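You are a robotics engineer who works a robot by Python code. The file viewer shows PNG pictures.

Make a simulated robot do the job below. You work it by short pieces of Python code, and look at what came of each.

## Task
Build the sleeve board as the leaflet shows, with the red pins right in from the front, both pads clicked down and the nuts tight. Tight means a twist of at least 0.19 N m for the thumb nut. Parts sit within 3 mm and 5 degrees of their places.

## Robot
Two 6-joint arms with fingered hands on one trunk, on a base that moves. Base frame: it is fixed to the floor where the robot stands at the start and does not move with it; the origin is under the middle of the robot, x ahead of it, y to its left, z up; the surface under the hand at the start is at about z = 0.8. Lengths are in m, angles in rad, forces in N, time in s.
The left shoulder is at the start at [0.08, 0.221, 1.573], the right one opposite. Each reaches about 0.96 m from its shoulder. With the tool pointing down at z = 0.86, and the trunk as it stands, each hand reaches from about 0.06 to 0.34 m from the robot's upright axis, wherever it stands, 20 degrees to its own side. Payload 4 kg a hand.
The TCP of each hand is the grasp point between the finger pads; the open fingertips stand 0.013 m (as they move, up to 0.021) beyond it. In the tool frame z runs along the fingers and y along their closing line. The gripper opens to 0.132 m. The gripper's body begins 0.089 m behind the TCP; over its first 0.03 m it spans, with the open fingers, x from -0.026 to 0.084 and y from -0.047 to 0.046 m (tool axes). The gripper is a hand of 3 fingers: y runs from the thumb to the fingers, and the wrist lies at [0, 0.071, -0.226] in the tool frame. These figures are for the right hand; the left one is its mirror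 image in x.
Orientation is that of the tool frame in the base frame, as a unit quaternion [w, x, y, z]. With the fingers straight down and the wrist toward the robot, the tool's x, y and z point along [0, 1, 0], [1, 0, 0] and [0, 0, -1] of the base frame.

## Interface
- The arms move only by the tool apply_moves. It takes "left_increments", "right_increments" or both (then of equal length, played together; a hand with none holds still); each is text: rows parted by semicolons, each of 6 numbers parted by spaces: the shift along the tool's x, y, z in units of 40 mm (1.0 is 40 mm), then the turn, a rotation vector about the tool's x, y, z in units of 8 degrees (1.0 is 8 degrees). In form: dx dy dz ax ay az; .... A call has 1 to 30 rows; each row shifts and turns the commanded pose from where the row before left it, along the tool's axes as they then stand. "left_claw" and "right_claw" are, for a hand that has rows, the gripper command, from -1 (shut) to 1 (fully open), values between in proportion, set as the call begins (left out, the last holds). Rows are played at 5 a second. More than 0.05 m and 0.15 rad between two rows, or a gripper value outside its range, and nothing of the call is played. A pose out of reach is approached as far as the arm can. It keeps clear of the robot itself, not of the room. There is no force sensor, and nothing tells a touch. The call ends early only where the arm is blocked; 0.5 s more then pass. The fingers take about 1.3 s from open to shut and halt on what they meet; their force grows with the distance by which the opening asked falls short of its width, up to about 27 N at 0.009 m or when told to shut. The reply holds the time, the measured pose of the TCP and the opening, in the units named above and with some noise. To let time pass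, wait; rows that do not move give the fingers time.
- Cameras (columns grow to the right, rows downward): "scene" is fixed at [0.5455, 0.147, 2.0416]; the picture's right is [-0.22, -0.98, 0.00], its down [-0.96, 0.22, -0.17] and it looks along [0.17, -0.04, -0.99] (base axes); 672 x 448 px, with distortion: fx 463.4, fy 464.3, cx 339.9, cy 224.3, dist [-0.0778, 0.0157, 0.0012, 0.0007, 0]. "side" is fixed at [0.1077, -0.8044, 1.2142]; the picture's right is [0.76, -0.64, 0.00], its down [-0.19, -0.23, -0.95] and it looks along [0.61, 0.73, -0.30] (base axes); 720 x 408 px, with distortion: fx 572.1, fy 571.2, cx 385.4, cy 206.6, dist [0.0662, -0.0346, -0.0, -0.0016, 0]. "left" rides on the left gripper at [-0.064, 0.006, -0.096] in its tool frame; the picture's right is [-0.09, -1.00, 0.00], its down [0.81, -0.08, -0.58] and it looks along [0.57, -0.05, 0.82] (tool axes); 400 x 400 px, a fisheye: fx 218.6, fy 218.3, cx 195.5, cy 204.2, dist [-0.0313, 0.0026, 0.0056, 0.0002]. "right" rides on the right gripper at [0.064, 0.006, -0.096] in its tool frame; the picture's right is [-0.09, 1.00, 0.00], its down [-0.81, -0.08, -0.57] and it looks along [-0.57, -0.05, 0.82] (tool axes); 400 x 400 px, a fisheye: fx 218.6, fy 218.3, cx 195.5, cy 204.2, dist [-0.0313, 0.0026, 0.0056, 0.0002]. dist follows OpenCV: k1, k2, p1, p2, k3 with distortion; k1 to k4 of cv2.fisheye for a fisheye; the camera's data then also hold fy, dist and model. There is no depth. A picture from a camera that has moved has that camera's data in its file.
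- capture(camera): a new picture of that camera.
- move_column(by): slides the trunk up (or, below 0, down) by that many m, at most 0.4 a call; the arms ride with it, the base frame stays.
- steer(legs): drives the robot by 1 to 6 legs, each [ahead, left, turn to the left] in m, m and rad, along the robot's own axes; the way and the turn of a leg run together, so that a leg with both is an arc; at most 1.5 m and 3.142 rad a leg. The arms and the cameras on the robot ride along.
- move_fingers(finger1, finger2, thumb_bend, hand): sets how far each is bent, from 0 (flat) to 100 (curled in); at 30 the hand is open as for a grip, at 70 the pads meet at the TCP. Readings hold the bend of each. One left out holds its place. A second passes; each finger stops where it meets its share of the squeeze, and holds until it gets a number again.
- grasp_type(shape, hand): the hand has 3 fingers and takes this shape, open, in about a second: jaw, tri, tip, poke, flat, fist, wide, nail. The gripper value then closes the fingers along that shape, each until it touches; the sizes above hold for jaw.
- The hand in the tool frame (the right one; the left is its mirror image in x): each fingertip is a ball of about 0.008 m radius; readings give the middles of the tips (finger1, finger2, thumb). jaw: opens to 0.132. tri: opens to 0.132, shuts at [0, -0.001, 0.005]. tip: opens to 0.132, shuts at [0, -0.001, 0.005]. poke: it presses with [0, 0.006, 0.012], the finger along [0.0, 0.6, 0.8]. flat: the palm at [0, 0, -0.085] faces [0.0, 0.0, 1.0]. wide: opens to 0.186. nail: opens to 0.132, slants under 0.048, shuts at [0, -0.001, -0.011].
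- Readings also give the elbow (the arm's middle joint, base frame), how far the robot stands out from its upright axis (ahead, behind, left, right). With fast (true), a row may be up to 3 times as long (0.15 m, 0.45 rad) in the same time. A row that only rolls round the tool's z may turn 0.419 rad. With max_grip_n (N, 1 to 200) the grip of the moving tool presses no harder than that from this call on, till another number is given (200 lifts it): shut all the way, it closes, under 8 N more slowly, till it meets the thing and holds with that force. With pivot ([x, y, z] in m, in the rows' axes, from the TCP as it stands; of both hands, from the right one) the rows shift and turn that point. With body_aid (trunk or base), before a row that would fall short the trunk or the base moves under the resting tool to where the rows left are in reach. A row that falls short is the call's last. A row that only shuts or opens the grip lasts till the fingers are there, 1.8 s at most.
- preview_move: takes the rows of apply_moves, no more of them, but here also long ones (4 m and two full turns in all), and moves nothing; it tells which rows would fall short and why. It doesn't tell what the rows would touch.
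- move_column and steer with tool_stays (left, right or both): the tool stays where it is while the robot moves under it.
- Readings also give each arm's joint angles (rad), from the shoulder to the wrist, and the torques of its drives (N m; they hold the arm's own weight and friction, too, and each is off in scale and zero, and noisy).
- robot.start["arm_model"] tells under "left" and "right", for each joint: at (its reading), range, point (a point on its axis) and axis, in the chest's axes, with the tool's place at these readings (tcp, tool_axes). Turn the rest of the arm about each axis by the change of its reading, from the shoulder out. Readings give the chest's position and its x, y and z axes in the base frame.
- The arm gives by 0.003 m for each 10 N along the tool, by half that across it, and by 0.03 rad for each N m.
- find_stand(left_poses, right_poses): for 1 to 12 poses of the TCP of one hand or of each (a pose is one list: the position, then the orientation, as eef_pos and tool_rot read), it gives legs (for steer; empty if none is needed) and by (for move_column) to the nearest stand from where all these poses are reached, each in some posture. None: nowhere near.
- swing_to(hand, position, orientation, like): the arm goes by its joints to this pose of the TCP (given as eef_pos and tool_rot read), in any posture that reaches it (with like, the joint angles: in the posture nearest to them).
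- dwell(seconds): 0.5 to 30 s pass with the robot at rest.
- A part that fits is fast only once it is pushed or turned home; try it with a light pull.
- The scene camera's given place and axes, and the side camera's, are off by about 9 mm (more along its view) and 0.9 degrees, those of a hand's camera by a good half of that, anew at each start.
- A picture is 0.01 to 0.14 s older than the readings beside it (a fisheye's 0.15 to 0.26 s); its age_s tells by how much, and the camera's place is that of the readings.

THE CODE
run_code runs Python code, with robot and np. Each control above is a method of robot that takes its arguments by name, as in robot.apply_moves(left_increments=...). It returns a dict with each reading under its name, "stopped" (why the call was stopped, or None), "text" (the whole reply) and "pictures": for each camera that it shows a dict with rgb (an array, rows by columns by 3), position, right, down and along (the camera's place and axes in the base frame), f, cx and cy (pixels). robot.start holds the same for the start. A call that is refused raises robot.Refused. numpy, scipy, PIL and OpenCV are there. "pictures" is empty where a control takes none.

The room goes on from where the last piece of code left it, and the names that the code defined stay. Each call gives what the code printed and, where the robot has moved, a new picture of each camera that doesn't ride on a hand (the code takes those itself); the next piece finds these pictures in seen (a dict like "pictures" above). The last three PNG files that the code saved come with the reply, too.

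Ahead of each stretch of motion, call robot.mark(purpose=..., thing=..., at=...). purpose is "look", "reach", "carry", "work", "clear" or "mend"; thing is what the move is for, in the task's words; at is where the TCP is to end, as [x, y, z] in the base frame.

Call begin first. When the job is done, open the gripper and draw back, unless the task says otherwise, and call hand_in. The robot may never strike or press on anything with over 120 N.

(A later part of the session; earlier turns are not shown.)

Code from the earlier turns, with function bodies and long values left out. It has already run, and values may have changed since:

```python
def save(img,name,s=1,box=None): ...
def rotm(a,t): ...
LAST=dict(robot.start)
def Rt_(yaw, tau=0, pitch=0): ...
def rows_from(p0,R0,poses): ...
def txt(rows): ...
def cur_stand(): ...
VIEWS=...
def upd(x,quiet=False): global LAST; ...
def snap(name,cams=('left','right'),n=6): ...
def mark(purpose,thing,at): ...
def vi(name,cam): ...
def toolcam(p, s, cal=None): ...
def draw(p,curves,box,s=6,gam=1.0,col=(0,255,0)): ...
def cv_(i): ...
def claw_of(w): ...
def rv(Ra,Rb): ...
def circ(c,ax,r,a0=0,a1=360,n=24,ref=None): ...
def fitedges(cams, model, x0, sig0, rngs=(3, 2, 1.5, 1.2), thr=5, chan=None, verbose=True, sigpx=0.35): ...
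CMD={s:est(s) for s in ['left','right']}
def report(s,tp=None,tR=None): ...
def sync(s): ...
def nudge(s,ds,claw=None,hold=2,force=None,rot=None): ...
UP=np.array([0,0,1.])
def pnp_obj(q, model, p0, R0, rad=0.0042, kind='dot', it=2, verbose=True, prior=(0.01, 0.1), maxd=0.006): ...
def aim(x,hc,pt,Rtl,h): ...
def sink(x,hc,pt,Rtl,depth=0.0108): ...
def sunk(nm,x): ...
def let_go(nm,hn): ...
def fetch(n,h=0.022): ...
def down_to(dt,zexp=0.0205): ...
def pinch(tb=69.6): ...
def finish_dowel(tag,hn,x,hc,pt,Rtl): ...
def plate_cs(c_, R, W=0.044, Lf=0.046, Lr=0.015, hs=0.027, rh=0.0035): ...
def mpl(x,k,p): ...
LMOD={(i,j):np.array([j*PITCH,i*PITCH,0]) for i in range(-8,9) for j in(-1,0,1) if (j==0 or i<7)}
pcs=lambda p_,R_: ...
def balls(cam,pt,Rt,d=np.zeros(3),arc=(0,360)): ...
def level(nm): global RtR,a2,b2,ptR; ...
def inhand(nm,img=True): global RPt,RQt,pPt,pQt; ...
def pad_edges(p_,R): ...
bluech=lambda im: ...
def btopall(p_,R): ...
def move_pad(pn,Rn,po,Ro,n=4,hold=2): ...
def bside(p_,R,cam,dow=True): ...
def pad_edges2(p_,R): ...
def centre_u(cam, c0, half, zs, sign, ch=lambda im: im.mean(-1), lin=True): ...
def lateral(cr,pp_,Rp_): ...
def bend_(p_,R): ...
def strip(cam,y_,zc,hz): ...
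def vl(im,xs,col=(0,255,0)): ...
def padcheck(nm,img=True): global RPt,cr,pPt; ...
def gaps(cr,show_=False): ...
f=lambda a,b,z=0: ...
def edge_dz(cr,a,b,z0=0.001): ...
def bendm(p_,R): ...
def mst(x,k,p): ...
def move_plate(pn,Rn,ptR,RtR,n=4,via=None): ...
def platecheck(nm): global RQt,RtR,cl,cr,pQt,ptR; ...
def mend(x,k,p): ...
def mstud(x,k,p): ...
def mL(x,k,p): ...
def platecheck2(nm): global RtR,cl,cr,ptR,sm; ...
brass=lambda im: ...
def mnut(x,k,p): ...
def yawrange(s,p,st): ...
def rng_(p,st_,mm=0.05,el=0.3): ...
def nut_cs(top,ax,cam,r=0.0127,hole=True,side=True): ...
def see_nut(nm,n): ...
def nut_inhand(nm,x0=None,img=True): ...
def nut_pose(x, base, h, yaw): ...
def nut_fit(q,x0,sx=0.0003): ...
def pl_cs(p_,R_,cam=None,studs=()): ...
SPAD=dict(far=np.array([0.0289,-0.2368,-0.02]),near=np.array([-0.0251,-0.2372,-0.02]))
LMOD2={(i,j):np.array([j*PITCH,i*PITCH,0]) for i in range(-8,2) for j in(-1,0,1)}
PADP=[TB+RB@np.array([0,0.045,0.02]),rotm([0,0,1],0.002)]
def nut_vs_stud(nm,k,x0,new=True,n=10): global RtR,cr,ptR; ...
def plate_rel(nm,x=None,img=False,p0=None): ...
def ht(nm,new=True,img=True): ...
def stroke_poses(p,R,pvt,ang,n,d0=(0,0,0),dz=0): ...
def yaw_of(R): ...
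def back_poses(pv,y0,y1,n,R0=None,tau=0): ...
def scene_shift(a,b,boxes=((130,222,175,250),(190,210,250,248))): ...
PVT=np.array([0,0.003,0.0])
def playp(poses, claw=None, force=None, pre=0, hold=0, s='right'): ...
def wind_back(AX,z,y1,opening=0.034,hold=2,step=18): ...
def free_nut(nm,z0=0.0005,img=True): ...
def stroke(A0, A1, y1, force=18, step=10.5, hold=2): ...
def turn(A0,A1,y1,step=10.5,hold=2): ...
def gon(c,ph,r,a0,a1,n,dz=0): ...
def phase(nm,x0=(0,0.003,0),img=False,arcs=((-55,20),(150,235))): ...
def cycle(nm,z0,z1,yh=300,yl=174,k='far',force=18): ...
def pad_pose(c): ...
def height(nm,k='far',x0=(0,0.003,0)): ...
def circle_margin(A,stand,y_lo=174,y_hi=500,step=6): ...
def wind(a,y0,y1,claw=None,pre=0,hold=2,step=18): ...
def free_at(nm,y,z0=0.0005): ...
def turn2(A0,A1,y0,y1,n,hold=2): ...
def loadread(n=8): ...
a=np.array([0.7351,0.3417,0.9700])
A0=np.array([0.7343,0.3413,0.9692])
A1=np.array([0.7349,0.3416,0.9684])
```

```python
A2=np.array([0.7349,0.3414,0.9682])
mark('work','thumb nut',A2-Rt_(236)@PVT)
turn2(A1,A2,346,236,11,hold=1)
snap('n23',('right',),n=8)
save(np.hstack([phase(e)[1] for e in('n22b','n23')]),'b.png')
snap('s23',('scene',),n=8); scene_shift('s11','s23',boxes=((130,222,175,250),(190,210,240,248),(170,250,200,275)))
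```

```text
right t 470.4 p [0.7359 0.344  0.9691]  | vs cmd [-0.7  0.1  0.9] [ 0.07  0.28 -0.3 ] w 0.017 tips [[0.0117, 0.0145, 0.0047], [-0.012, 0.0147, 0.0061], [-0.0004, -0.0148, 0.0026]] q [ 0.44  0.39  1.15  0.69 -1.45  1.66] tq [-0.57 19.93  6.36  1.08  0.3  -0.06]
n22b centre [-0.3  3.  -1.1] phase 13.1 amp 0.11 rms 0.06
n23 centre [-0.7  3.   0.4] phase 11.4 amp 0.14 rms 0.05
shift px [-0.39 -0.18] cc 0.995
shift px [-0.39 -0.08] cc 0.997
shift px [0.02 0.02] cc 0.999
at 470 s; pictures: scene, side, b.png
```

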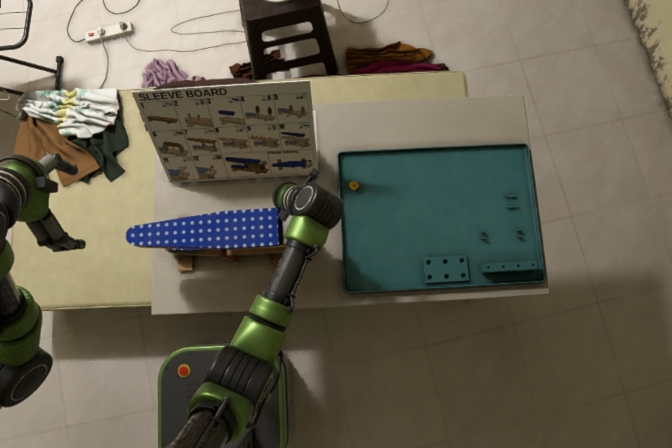

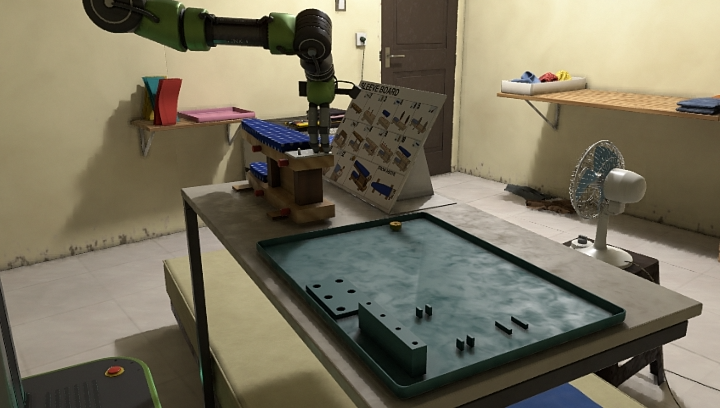

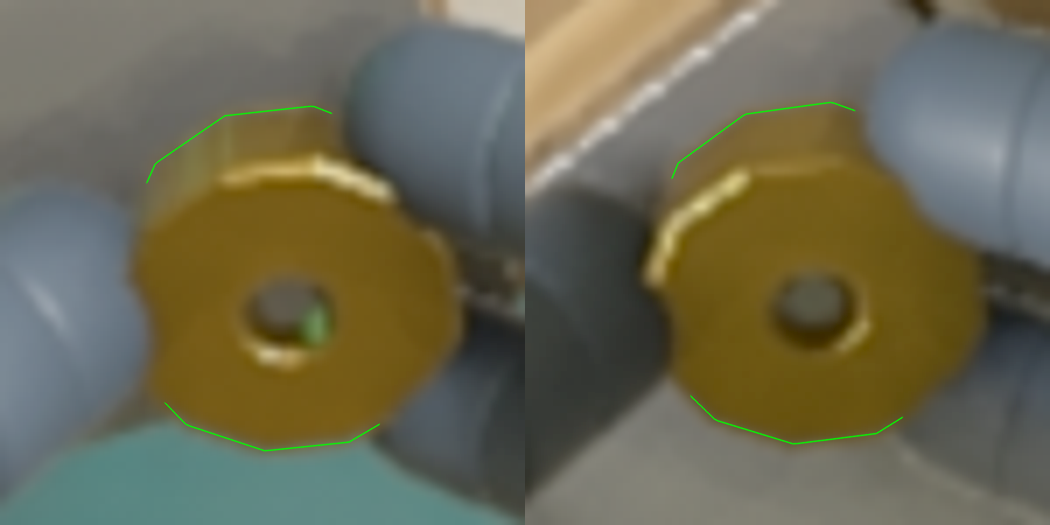

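```python
A3=np.array([0.7350,0.3414,0.9681])
mark('work','thumb nut',A3-Rt_(186)@PVT)
turn2(A2,A3,236,186,6,hold=1)
snap('n24',('right',),n=8)
save(np.hstack([phase(e)[1] for e in('n23','n24')]),'b.png'); height('n24')
snap('s24',('scene',),n=8); scene_shift('s11','s24',boxes=((130,222,175,250),(190,210,240,248),(170,250,200,275)))
```

```text
right t 472.0 p [0.7364 0.3415 0.9692]  | vs cmd [-1.6 -0.2  1.1] [0.18 0.16 0.09] w 0.0174 tips [[0.0122, 0.0155, 0.0036], [-0.012, 0.0147, 0.0061], [-0.0001, -0.0165, 0.0031]] q [ 0.38  0.24  1.35  0.37 -1.    2.55] tq [-0.54 17.34  7.54  0.61  0.83 -0.07]
n23 centre [-0.7  3.   0.4] phase 11.4 amp 0.14 rms 0.05
n24 centre [-0.8  2.7  0.2] phase 11.4 amp 0.16 rms 0.08
n24 n 24 top - stud foot [-0.1   1.23 16.36] on the axis: underside over plate -0.36
shift px [-0.28 -0.34] cc 0.992
shift px [-0.31 -0.15] cc 0.996
shift px [0.02 0.02] cc 0.999
at 472 s; pictures: scene, side, b.png
```

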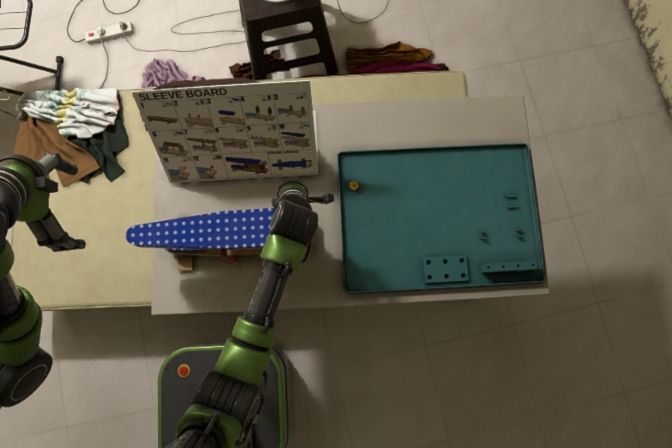

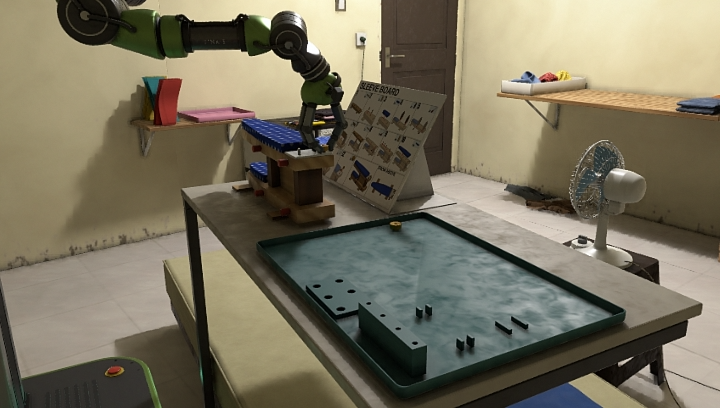

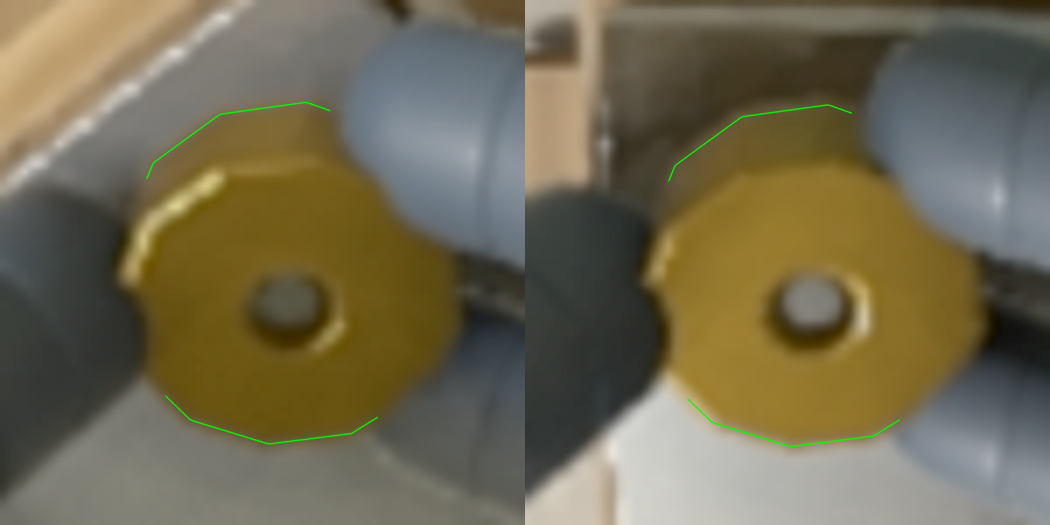

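```python
turn2(A3,A3,186,173,2,hold=0)
a=np.array([0.7347,0.3415,0.9688])
mark('reach','thumb nut',a-Rt_(511)@PVT)
wind(a,173,511,claw=claw_of(0.034),pre=1); xf=free_at('n25',511); save(phase('n25')[1],'b.png')
```

```text
right t 473.0 p [0.7371 0.3415 0.9691]  | vs cmd [-0.8  0.5  1. ] [ 0.16 -0.06 -0.25] w 0.0174 tips [[0.0122, 0.0155, 0.0036], [-0.012, 0.0147, 0.0061], [-0.0001, -0.0165, 0.0031]] q [ 0.35  0.23  1.38  0.18 -0.92  2.86] tq [-0.41 17.52  6.6   0.62  0.77  0.03]
right t 478.9 p [0.7369 0.3409 0.9702]  | vs cmd [-0.4  0.9  1.4] [ 0.04  0.15 -0.32] w 0.0346 tips [[0.0113, 0.027, 0.0058], [-0.012, 0.0246, 0.0052], [0.0004, -0.0253, 0.0043]] q [ 0.29  0.23  1.38 -0.17 -0.93 -2.87] tq [ 0.77 17.68  6.79 -0.4   0.73 -0.28]
fit [ 0.0003  0.0054 -0.0017  0.0024 -0.0003] sd*1e3 [0.7  0.22 1.37 9.83 9.95] n 7 / 48 med 0.28
yaw 511 free nut, command frame [0.7324 0.3424 0.9705]
n25 centre [0.4 6.5 0.5] phase 0.2 amp 0.46 rms 0.12
at 479 s; pictures: scene, side, a.png, b.png
```

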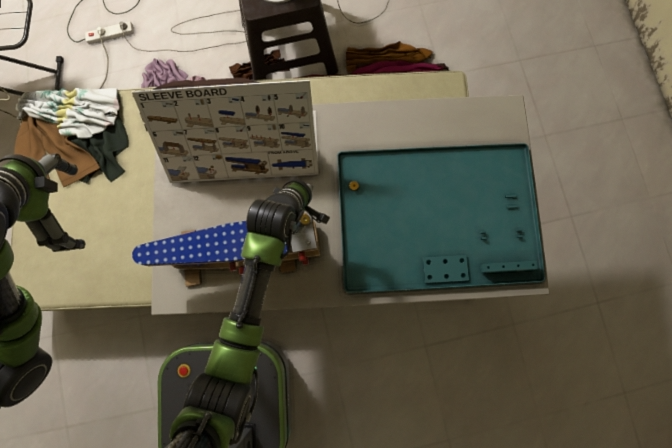

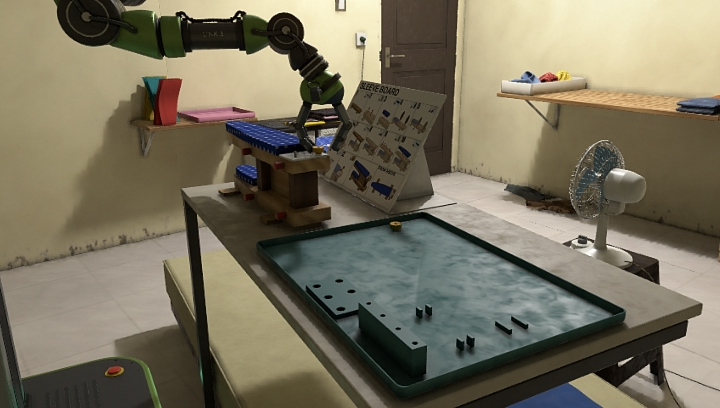

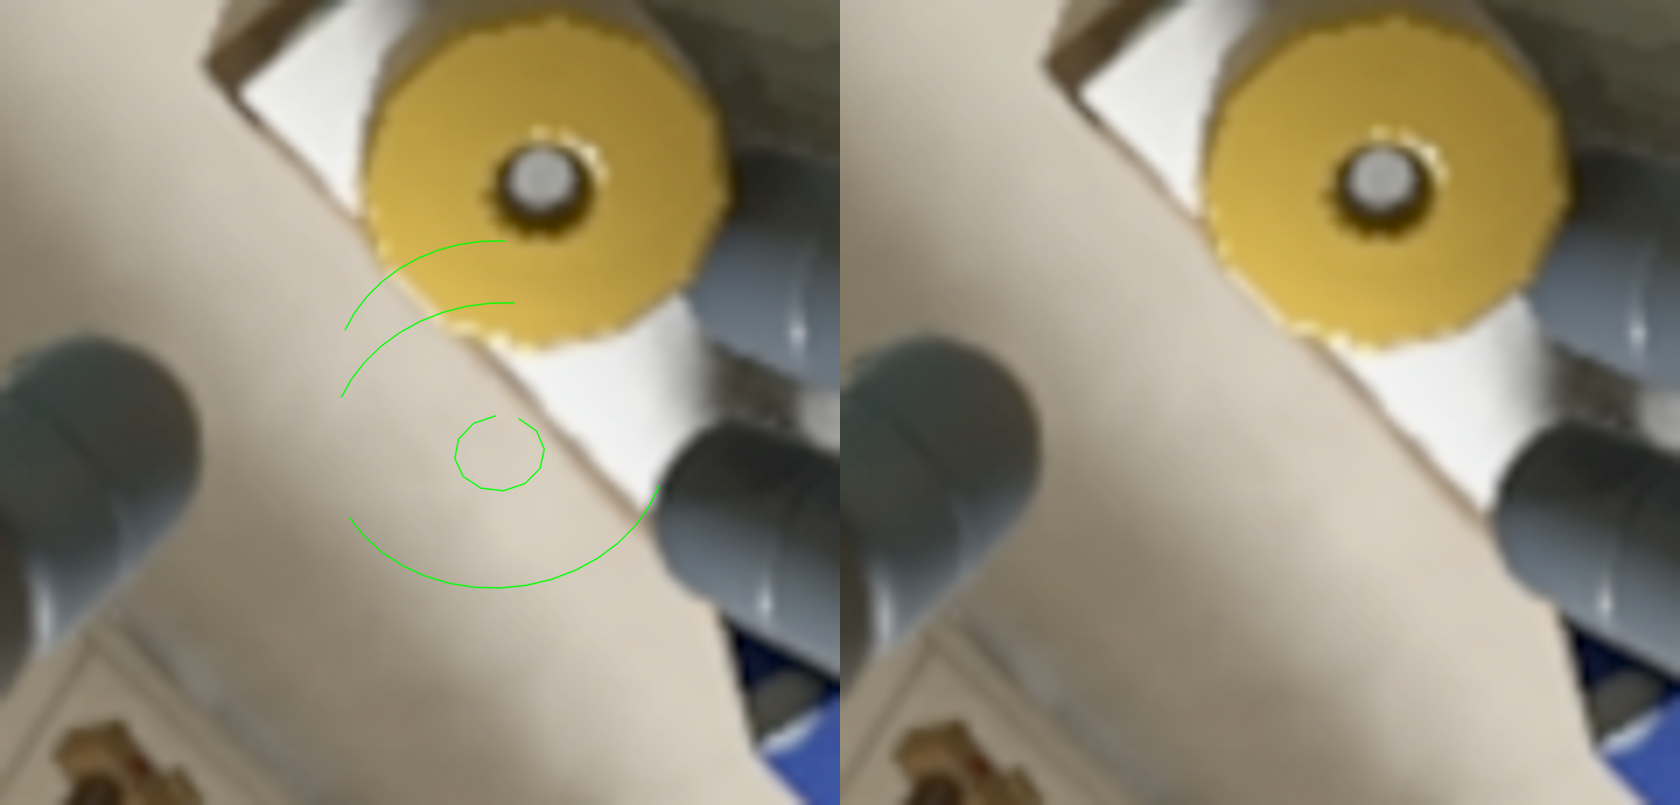

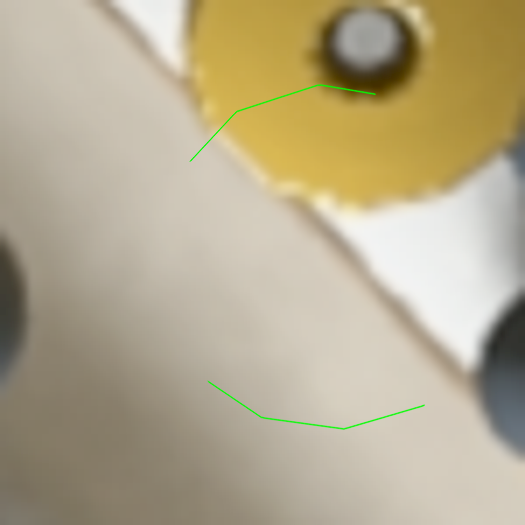

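```python
snap('m0',('scene','side','left','right'),n=10)
A=VIEWS[vi('s24','scene')]['pic']; B=VIEWS[vi('m0','scene')]['pic']
save(np.vstack([draw(A,[],(115,170,345,300),6,0.7),draw(B,[],(115,170,345,300),6,0.7)]),'a.png')
save(np.vstack([draw(VIEWS[vi(n_,'side')]['pic'],[],(215,100,375,240),6,0.6) for n_ in('n7s','m0')]),'b.png')
save(np.hstack([draw(VIEWS[vi('m0',c_)]['pic'],[],(0,0,400,400),2,0.7) for c_ in('left','right')]),'c.png')
```

```text
at 479 s; pictures: a.png, b.png, c.png
```

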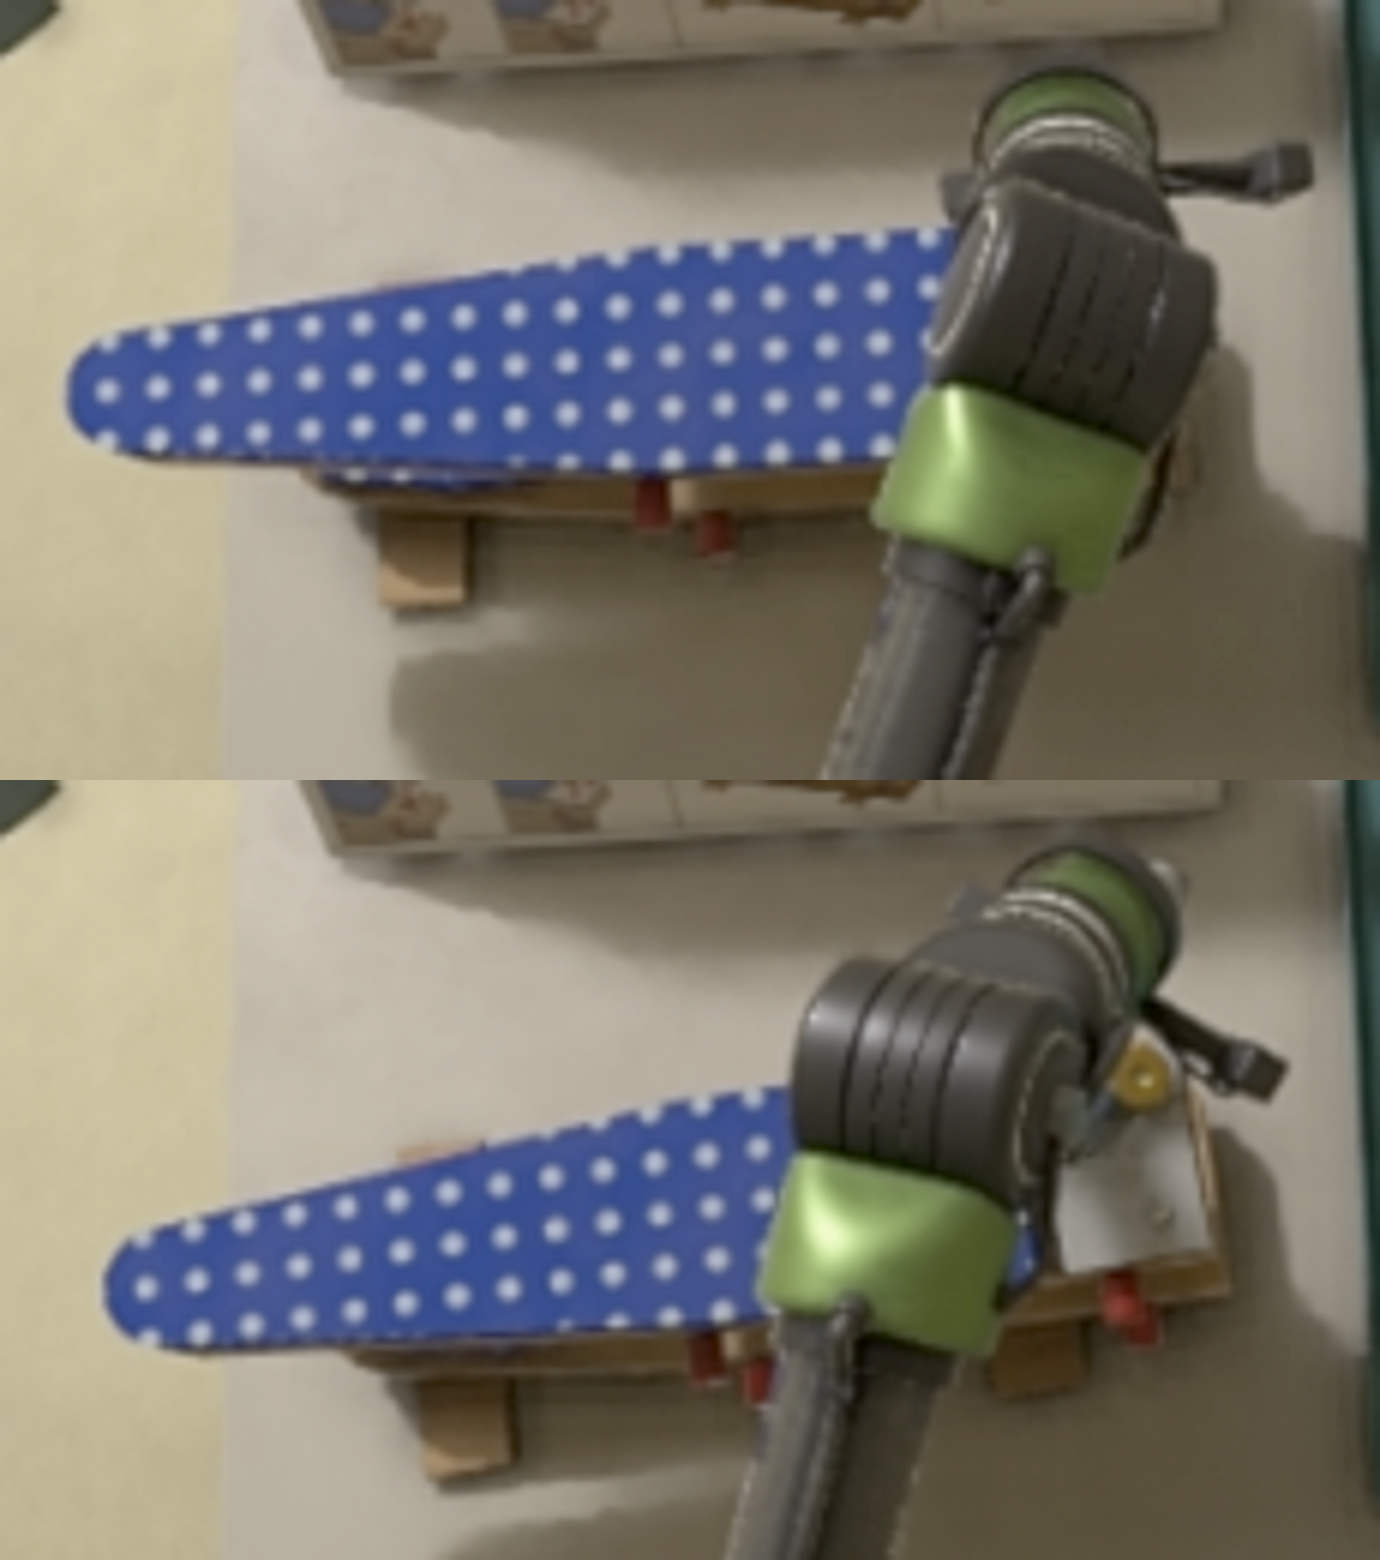

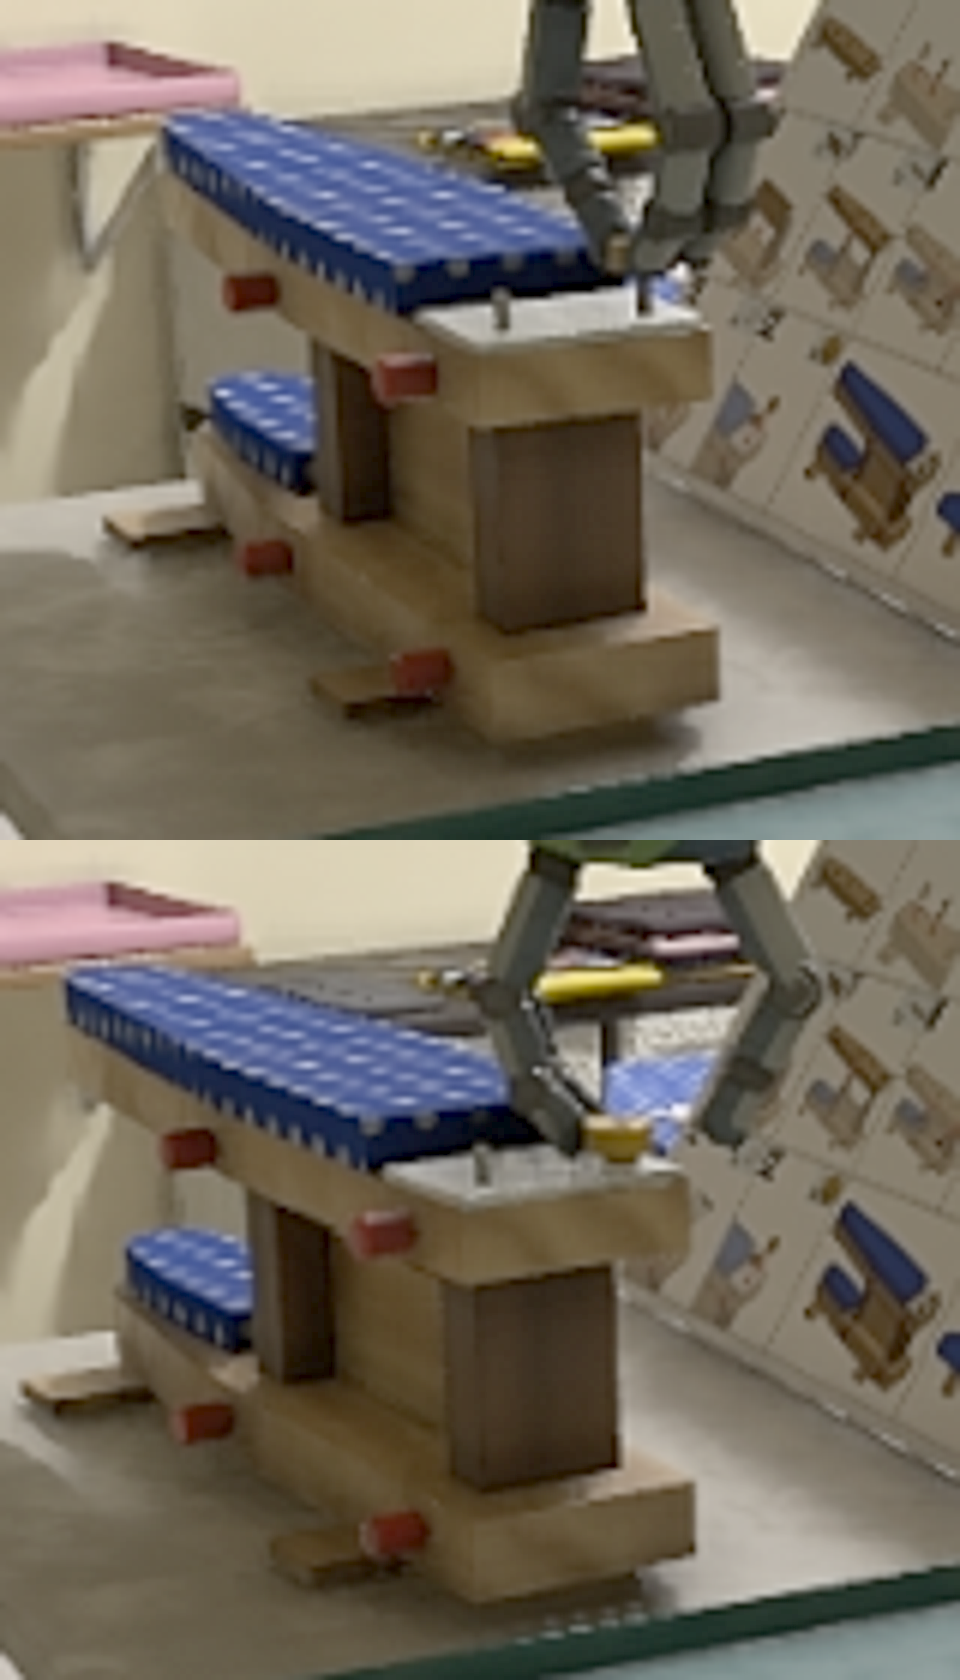

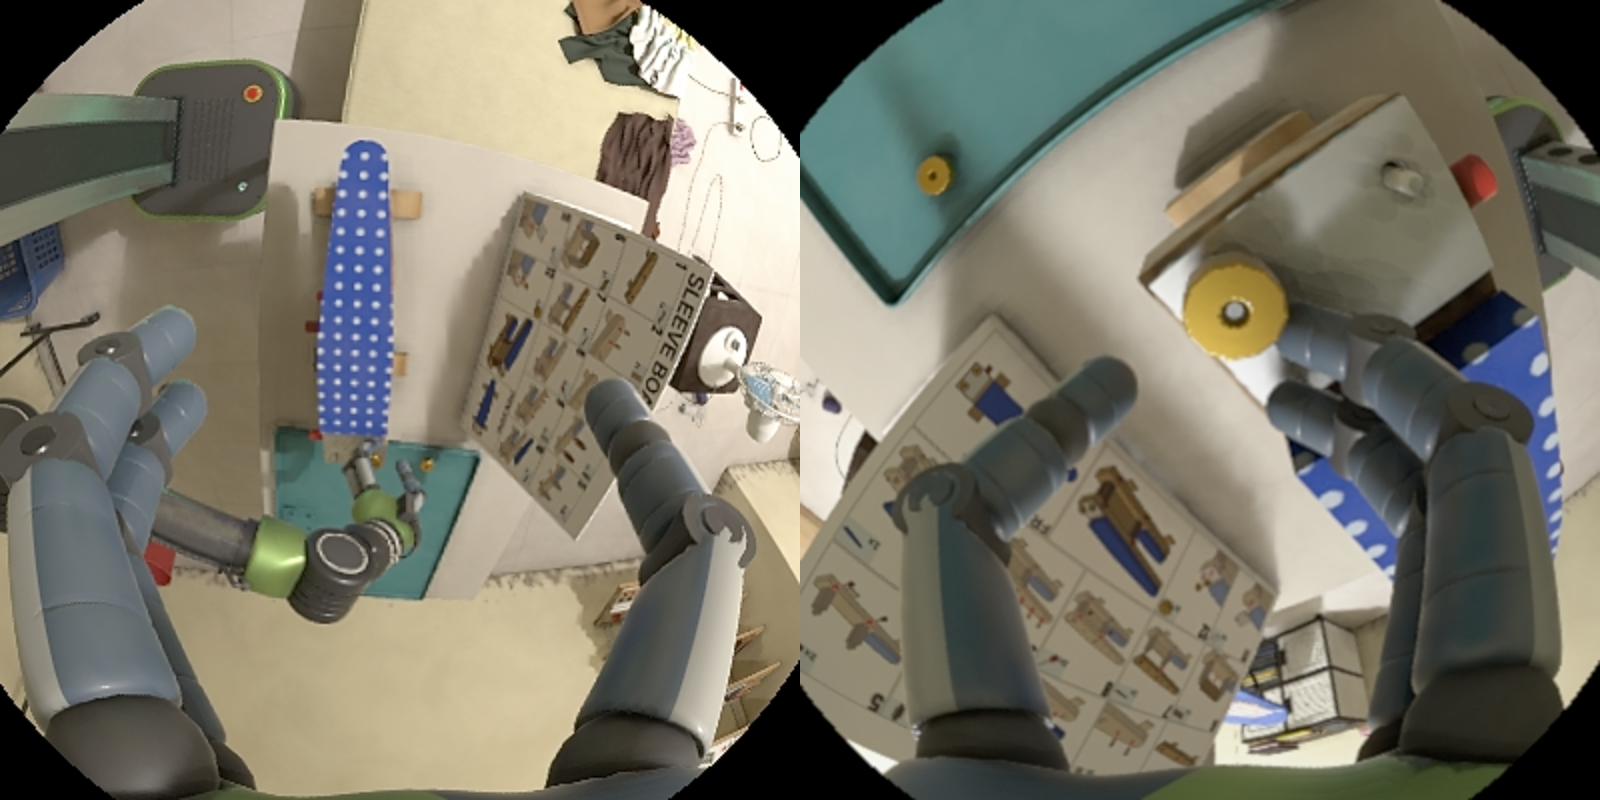

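```python
S0=robot.start['pictures']['scene']
save(draw(S0,[],(100,60,570,330),3,0.8),'a.png')
cs=cv_(vi('m0','scene')); cl=cv_(vi('m0','left'))
def moved(pose,d,deg,c0=np.array([0.733,0.341,0])):
    Rz=rotm([0,0,1],np.radians(deg)); return c0+Rz@(pose[0]-c0)+np.array(d),Rz@pose[1]
P1=moved(PADP,(-0.017,-0.013,0),5.0)
dots=lambda P:[circ(P[0]+P[1]@m_,UP,0.0042,n=10) for m_ in LMOD2.values()]
save(np.hstack([draw(cs,dots(P1),(120,190,330,300),5,0.7)]),'b.png')
print(PADP[0],len(LMOD2),len(LMOD))
```

```text
[0.7028 0.5775 0.9707] 30 47
at 479 s; pictures: a.png, b.png
```

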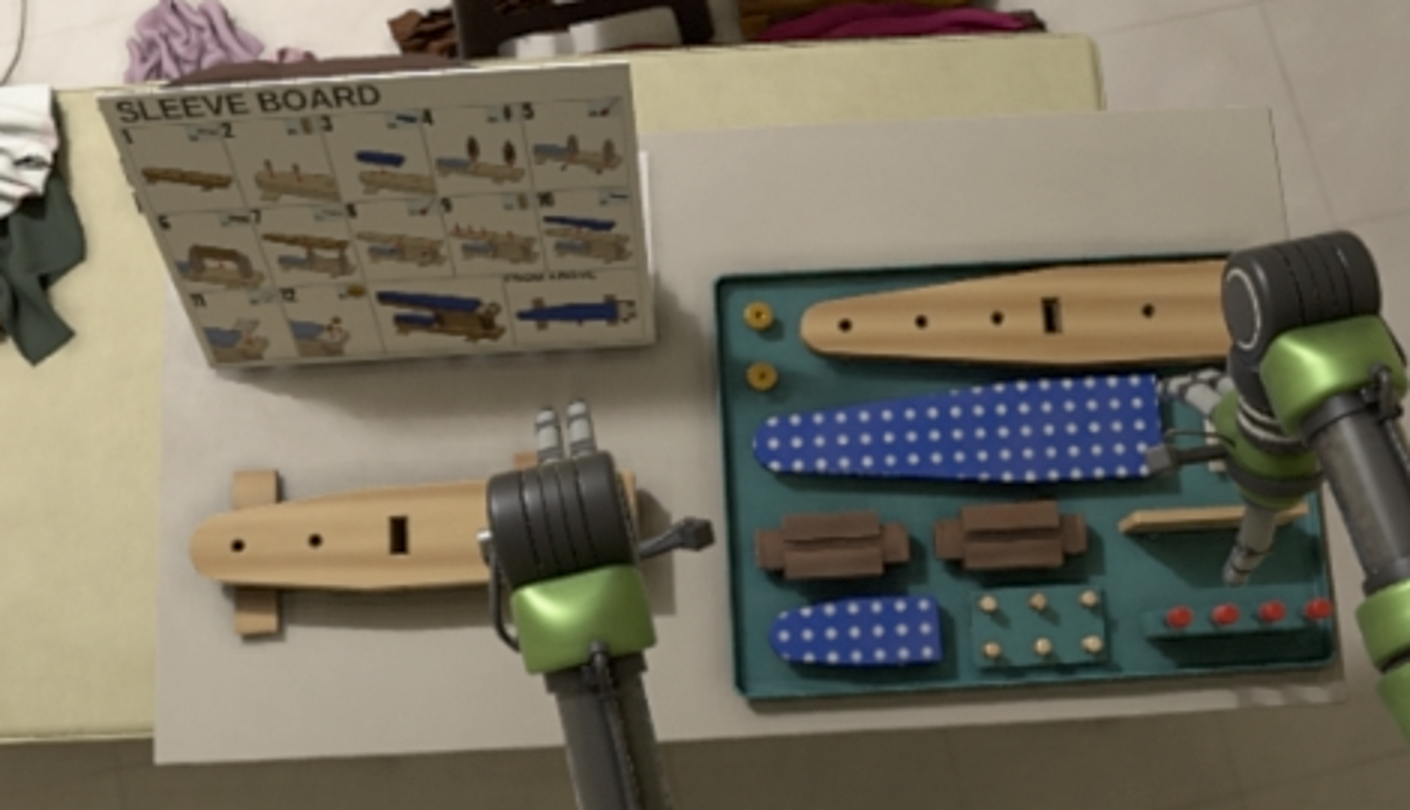

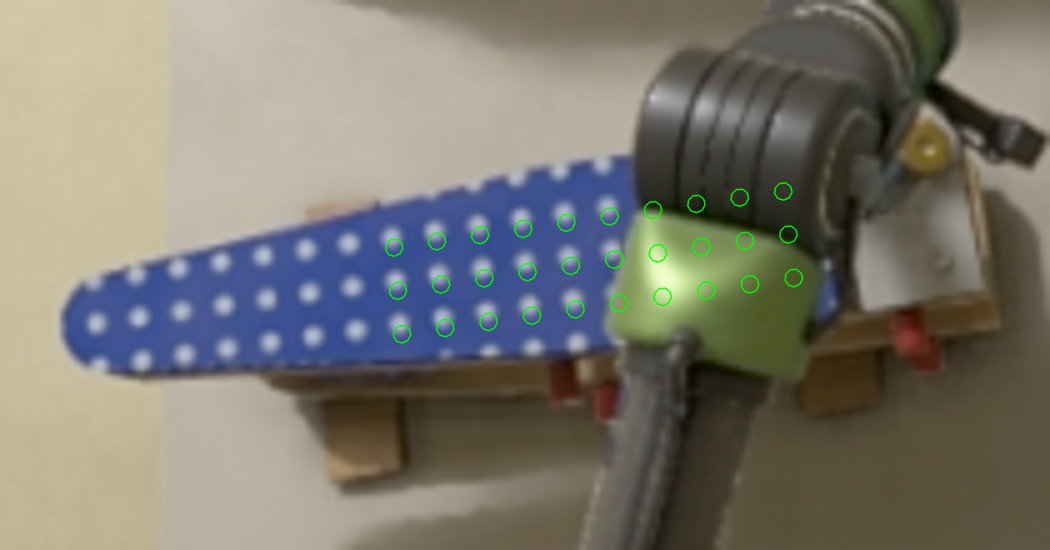

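```python
c24=cv_(vi('s21','scene'))
Pa=pnp_obj(c24,LMOD,*PADP,prior=(0.003,0.003),it=3); Pb=pnp_obj(cs,LMOD,*moved(Pa,(-0.015,-0.013,0),5.0),prior=(0.003,0.003),it=3)
print(Pa[0]-PADP[0],rv(Pa[1],PADP[1]),'->',Pb[0]-Pa[0],rv(Pb[1],Pa[1]))
for kk in SPAD: print(kk,(Pb[0]+Pb[1]@SPAD[kk]).round(4),((Pb[0]+Pb[1]@SPAD[kk]-Pa[0]-Pa[1]@SPAD[kk])*1000).round(1))
xf=free_nut('m1',0.0) if False else None
q=toolcam(VIEWS[vi('m0','right')]['pic'],'right')
def m(x,kk,p):
    ax=np.array([0,0,-1.]); d=p['position']-x[:3]; r=0.0121
    return [circ(x[:3],ax,r,0,345,24,ref=d),circ(x[:3],ax,0.0032,0,330,12,ref=d),circ(x[:3]-ax*0.0099,ax,r,-40,40,10,ref=d)]
x=fitedges([q],m,[0.019,0.0085,0.001],[0.003,0.003,0.002],thr=2,rngs=(6,4,3,2,1.5),chan=brass)
p,R=CMD['right']; print('nut',p+R@x)
save(draw(q,m(x,0,q),(150,90,300,240),7,0.7),'a.png')
NP=p+R@x
for t in LAST['right_fingertips']:
    d=p+R@np.array(t)-NP; print((rotm([0,0,1],-np.radians(5.6))@d*1000).round(1))
```

```text
pnp n 34 med px 0.02 sd [0.19 0.33 1.07 2.48 2.78 0.71]
pnp n 34 med px 0.02 sd [0.16 0.31 1.04 2.52 2.8  0.71]
[0.0011 0.0004 0.0008] [-0.0689  0.0132  0.5306] -> [-0.0339 -0.0161  0.0004] [-0.0373  0.0248  4.3726]
far [0.7195 0.3284 0.9523] [-16.  -13.    0.6]
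near [0.6657 0.3233 0.9523] [-15.8 -17.1   0.6]
fit [0.0193 0.0097 0.0009] sd*1e3 [0.12 0.05 0.3 ] n 45 / 46 med 0.22
nut [0.7195 0.3279 0.9679]
[-9.7 16.4 -4.9]
[ 5.5 34.2 -4.3]
[39.6 -4.4 -3.4]
at 479 s; pictures: a.png
```

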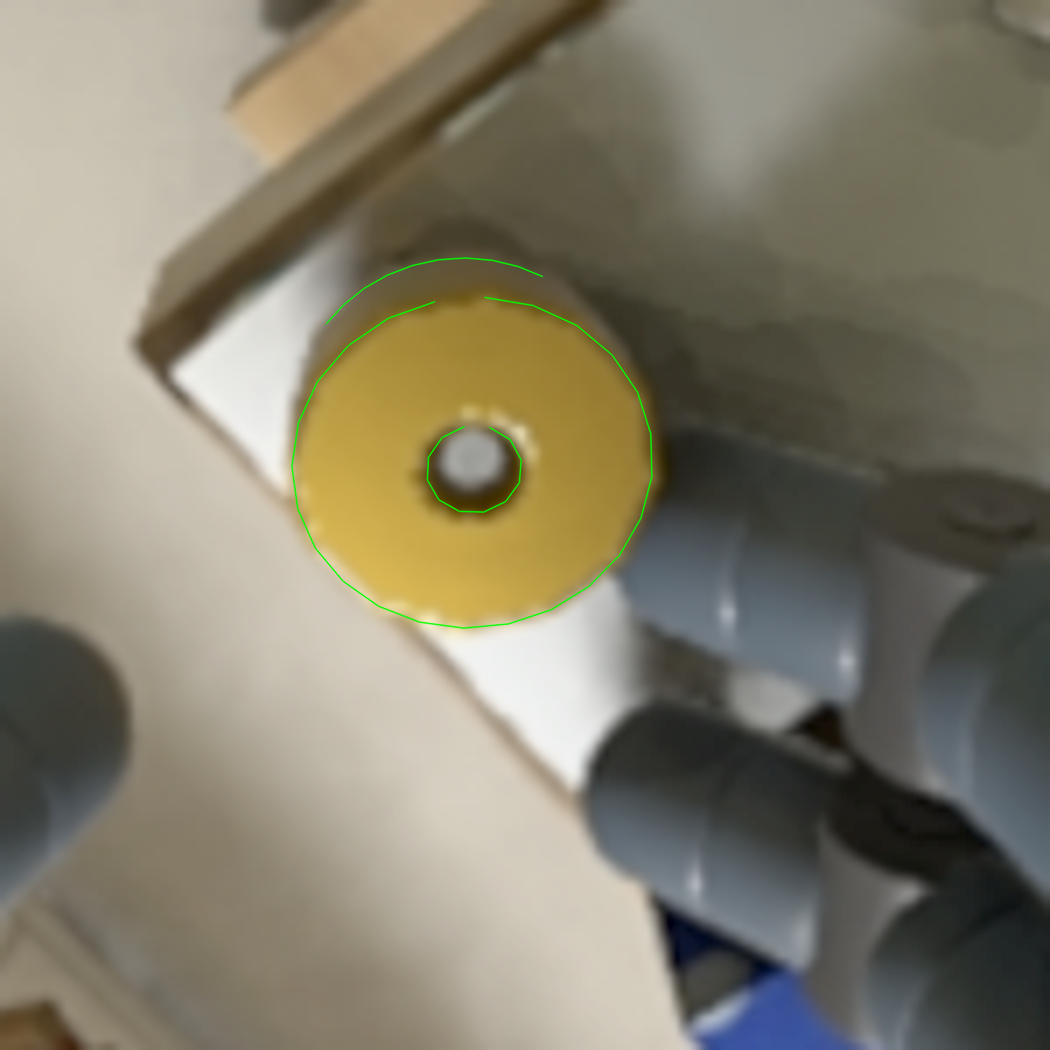

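```python
p,R=CMD['right']; yv=R[:,1]
mark('mend','thumb nut',NP+UP*0.016-R@PVT)
nudge('right',[yv*0.0025+UP*0.003,yv*0.001+UP*0.007,UP*0.007],hold=0)
p,R=CMD['right']; d=NP-(p+R@PVT); print(d)
x=upd(robot.steer(legs=[[float(d[0]),float(d[1]),0]])); print(x['stopped'])
sync('left'); sync('right'); print(cur_stand()); report('right')
p,R=CMD['right']
xf=free_nut('m2',z0=p[2]-0.9679); print('nut',(p+R@xf[:3]).round(4),yaw_of(R))
snap('s26',('scene',),n=8); scene_shift('m0','s26',boxes=((135,240,180,268),(190,222,235,255),(180,268,210,292)))
```

```text
right t 480.1 p [0.7349 0.3428 0.9865]  | vs cmd [0.7 1.1 0.7] [ 0.06  0.13 -0.27] w 0.0347 tips [[0.0123, 0.0258, 0.0053], [-0.012, 0.0246, 0.0052], [0.0004, -0.0253, 0.0043]] q [ 0.29  0.22  1.44 -0.17 -0.98 -2.88] tq [-0.19 16.83  6.89  0.28  0.53 -0.09]
[-0.0122 -0.0153 -0.0179]
None
sync left [-12.5 -15.3   0. ] [ 0.02 -0.02 -0.05]
sync right [-11.9 -14.9   0.8] [-0.03 -0.02 -0.29]
[np.float64(0.14095245930906264), np.float64(0.7140237630602548), np.float64(-0.002467074800567043), np.float64(1.5794)]
right t 481.8 p [0.7231 0.3276 0.9871]  | vs cmd [0.7 0.9 0.5] [ 0.09  0.09 -0.05] w 0.0344 tips [[0.0123, 0.0258, 0.0053], [-0.012, 0.0246, 0.0052], [0.0004, -0.0253, 0.0043]] q [ 0.29  0.22  1.44 -0.17 -0.98 -2.88] tq [-0.74 16.93  6.48  0.17  0.52 -0.06]
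fit [-0.0024  0.0032  0.0194 -0.0088  0.0009] sd*1e3 [0.23 0.07 0.43 7.53 8.66] n 47 / 48 med 0.20
nut [0.7207 0.3304 0.9672] 150.71350963457544
shift px [-0.02  0.01] cc 1.000
shift px [-0.01  0.  ] cc 1.000
shift px [-0.   -0.01] cc 1.000
at 482 s; pictures: scene, side, a.png
```

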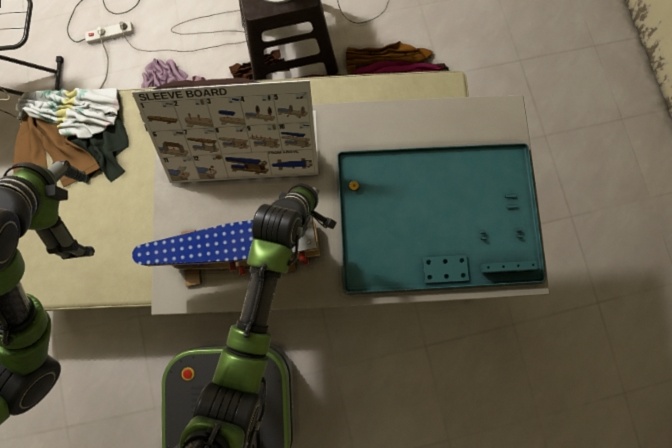

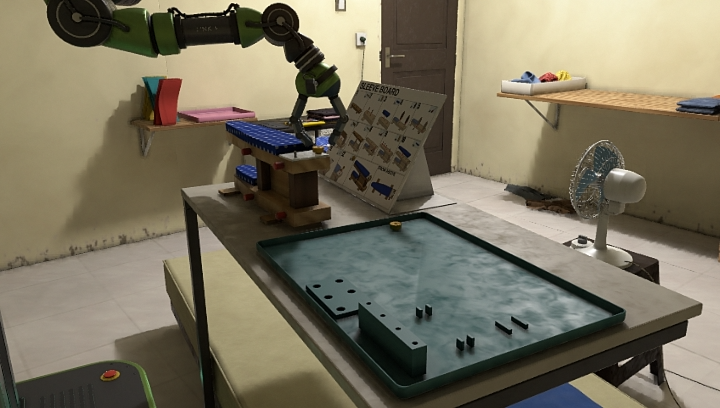

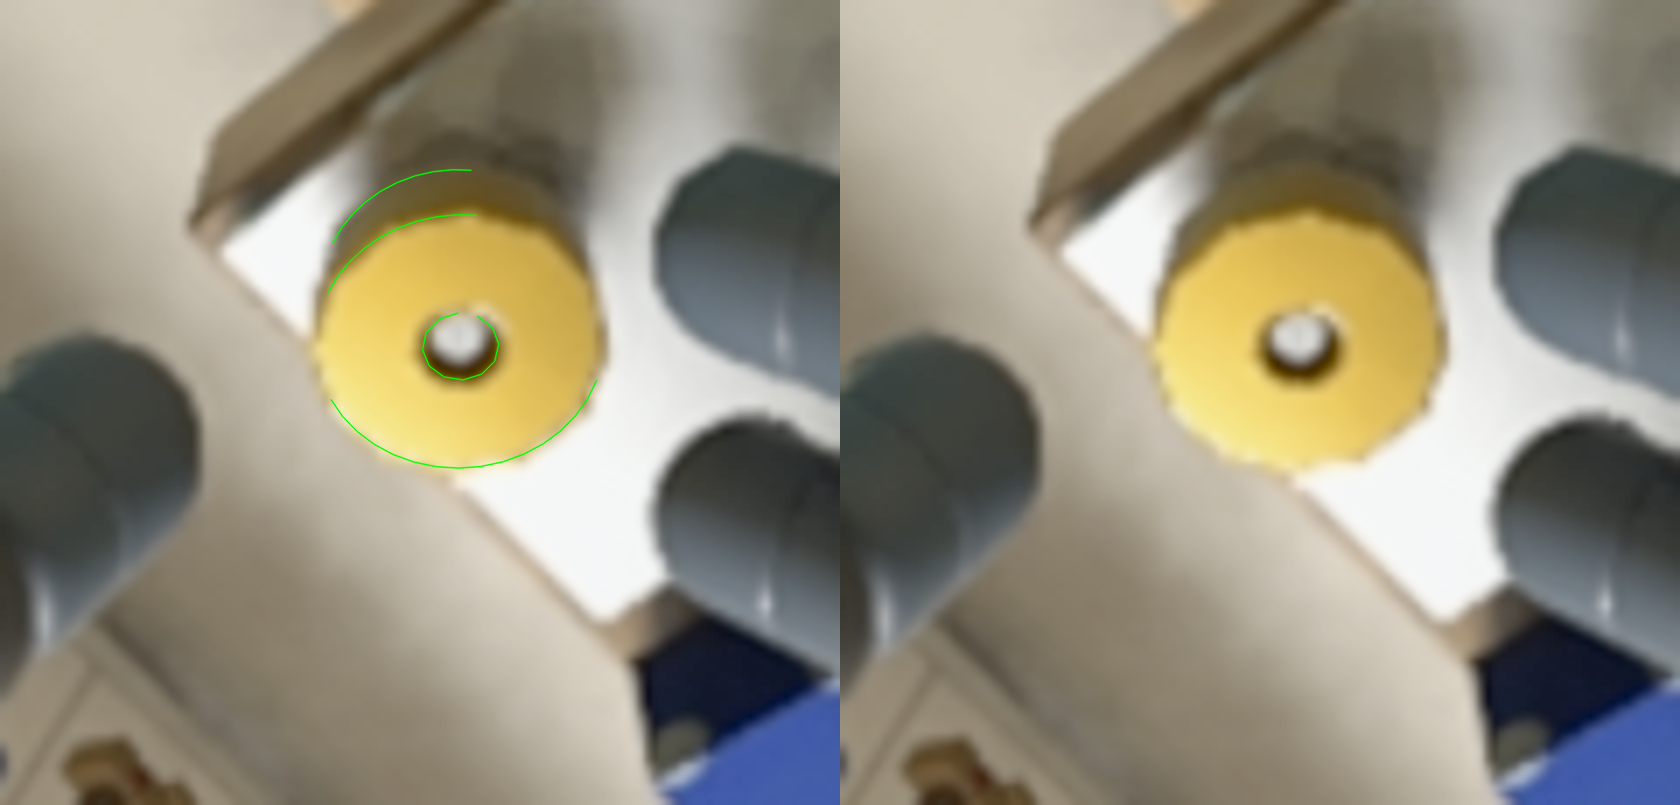

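```python
PADP_old=PADP; dR=Pb[1]@Pa[1].T; dR=rotm([0,0,1],np.arctan2(dR[1,0],dR[0,0]))
PADP=(np.r_[Pb[0][:2],PADP_old[0][2]],rotm([0,0,1],np.radians(0.3))@dR@PADP_old[1])
A0=np.array([0.7202,0.3294,0.9690]); A1=np.array([0.7203,0.3292,0.9682])
p,R=CMD['right']; a=p+R@PVT
mark('reach','thumb nut',A0-Rt_(510)@PVT)
playp([(np.r_[A0[:2],z],Rt_(510)) for z in(0.981,0.974,0.9705,0.9692)],hold=2)
xf=free_nut('m3'); p,R=CMD['right']; print('nut',(p+R@xf[:3]).round(4))
PP=[(A0-Rt_(y)@PVT,Rt_(y)) for y in np.linspace(510,174,30)[1:]]
print(robot.preview_move(right_increments=txt(rows_from(p,R,PP)))['text'][:300].split('\n')[0])
```

```text
right t 483.9 p [0.7222 0.329  0.9688]  | vs cmd [-0.6  1.1 -0.4] [0.07 0.15 0.2 ] w 0.0347 tips [[0.0123, 0.0258, 0.0053], [-0.012, 0.0246, 0.0052], [0.0004, -0.0253, 0.0043]] q [ 0.29  0.22  1.38 -0.18 -0.93 -2.85] tq [ 0.51 15.73  5.4   0.13  0.53 -0.21]
fit [ 0.001   0.0036  0.0008 -0.0106 -0.002 ] sd*1e3 [0.19 0.06 0.33 6.8  8.3 ] n 48 / 48 med 0.24
nut [0.7192 0.3288 0.9684]
every row is in reach
at 484 s; pictures: scene, side, a.png
```

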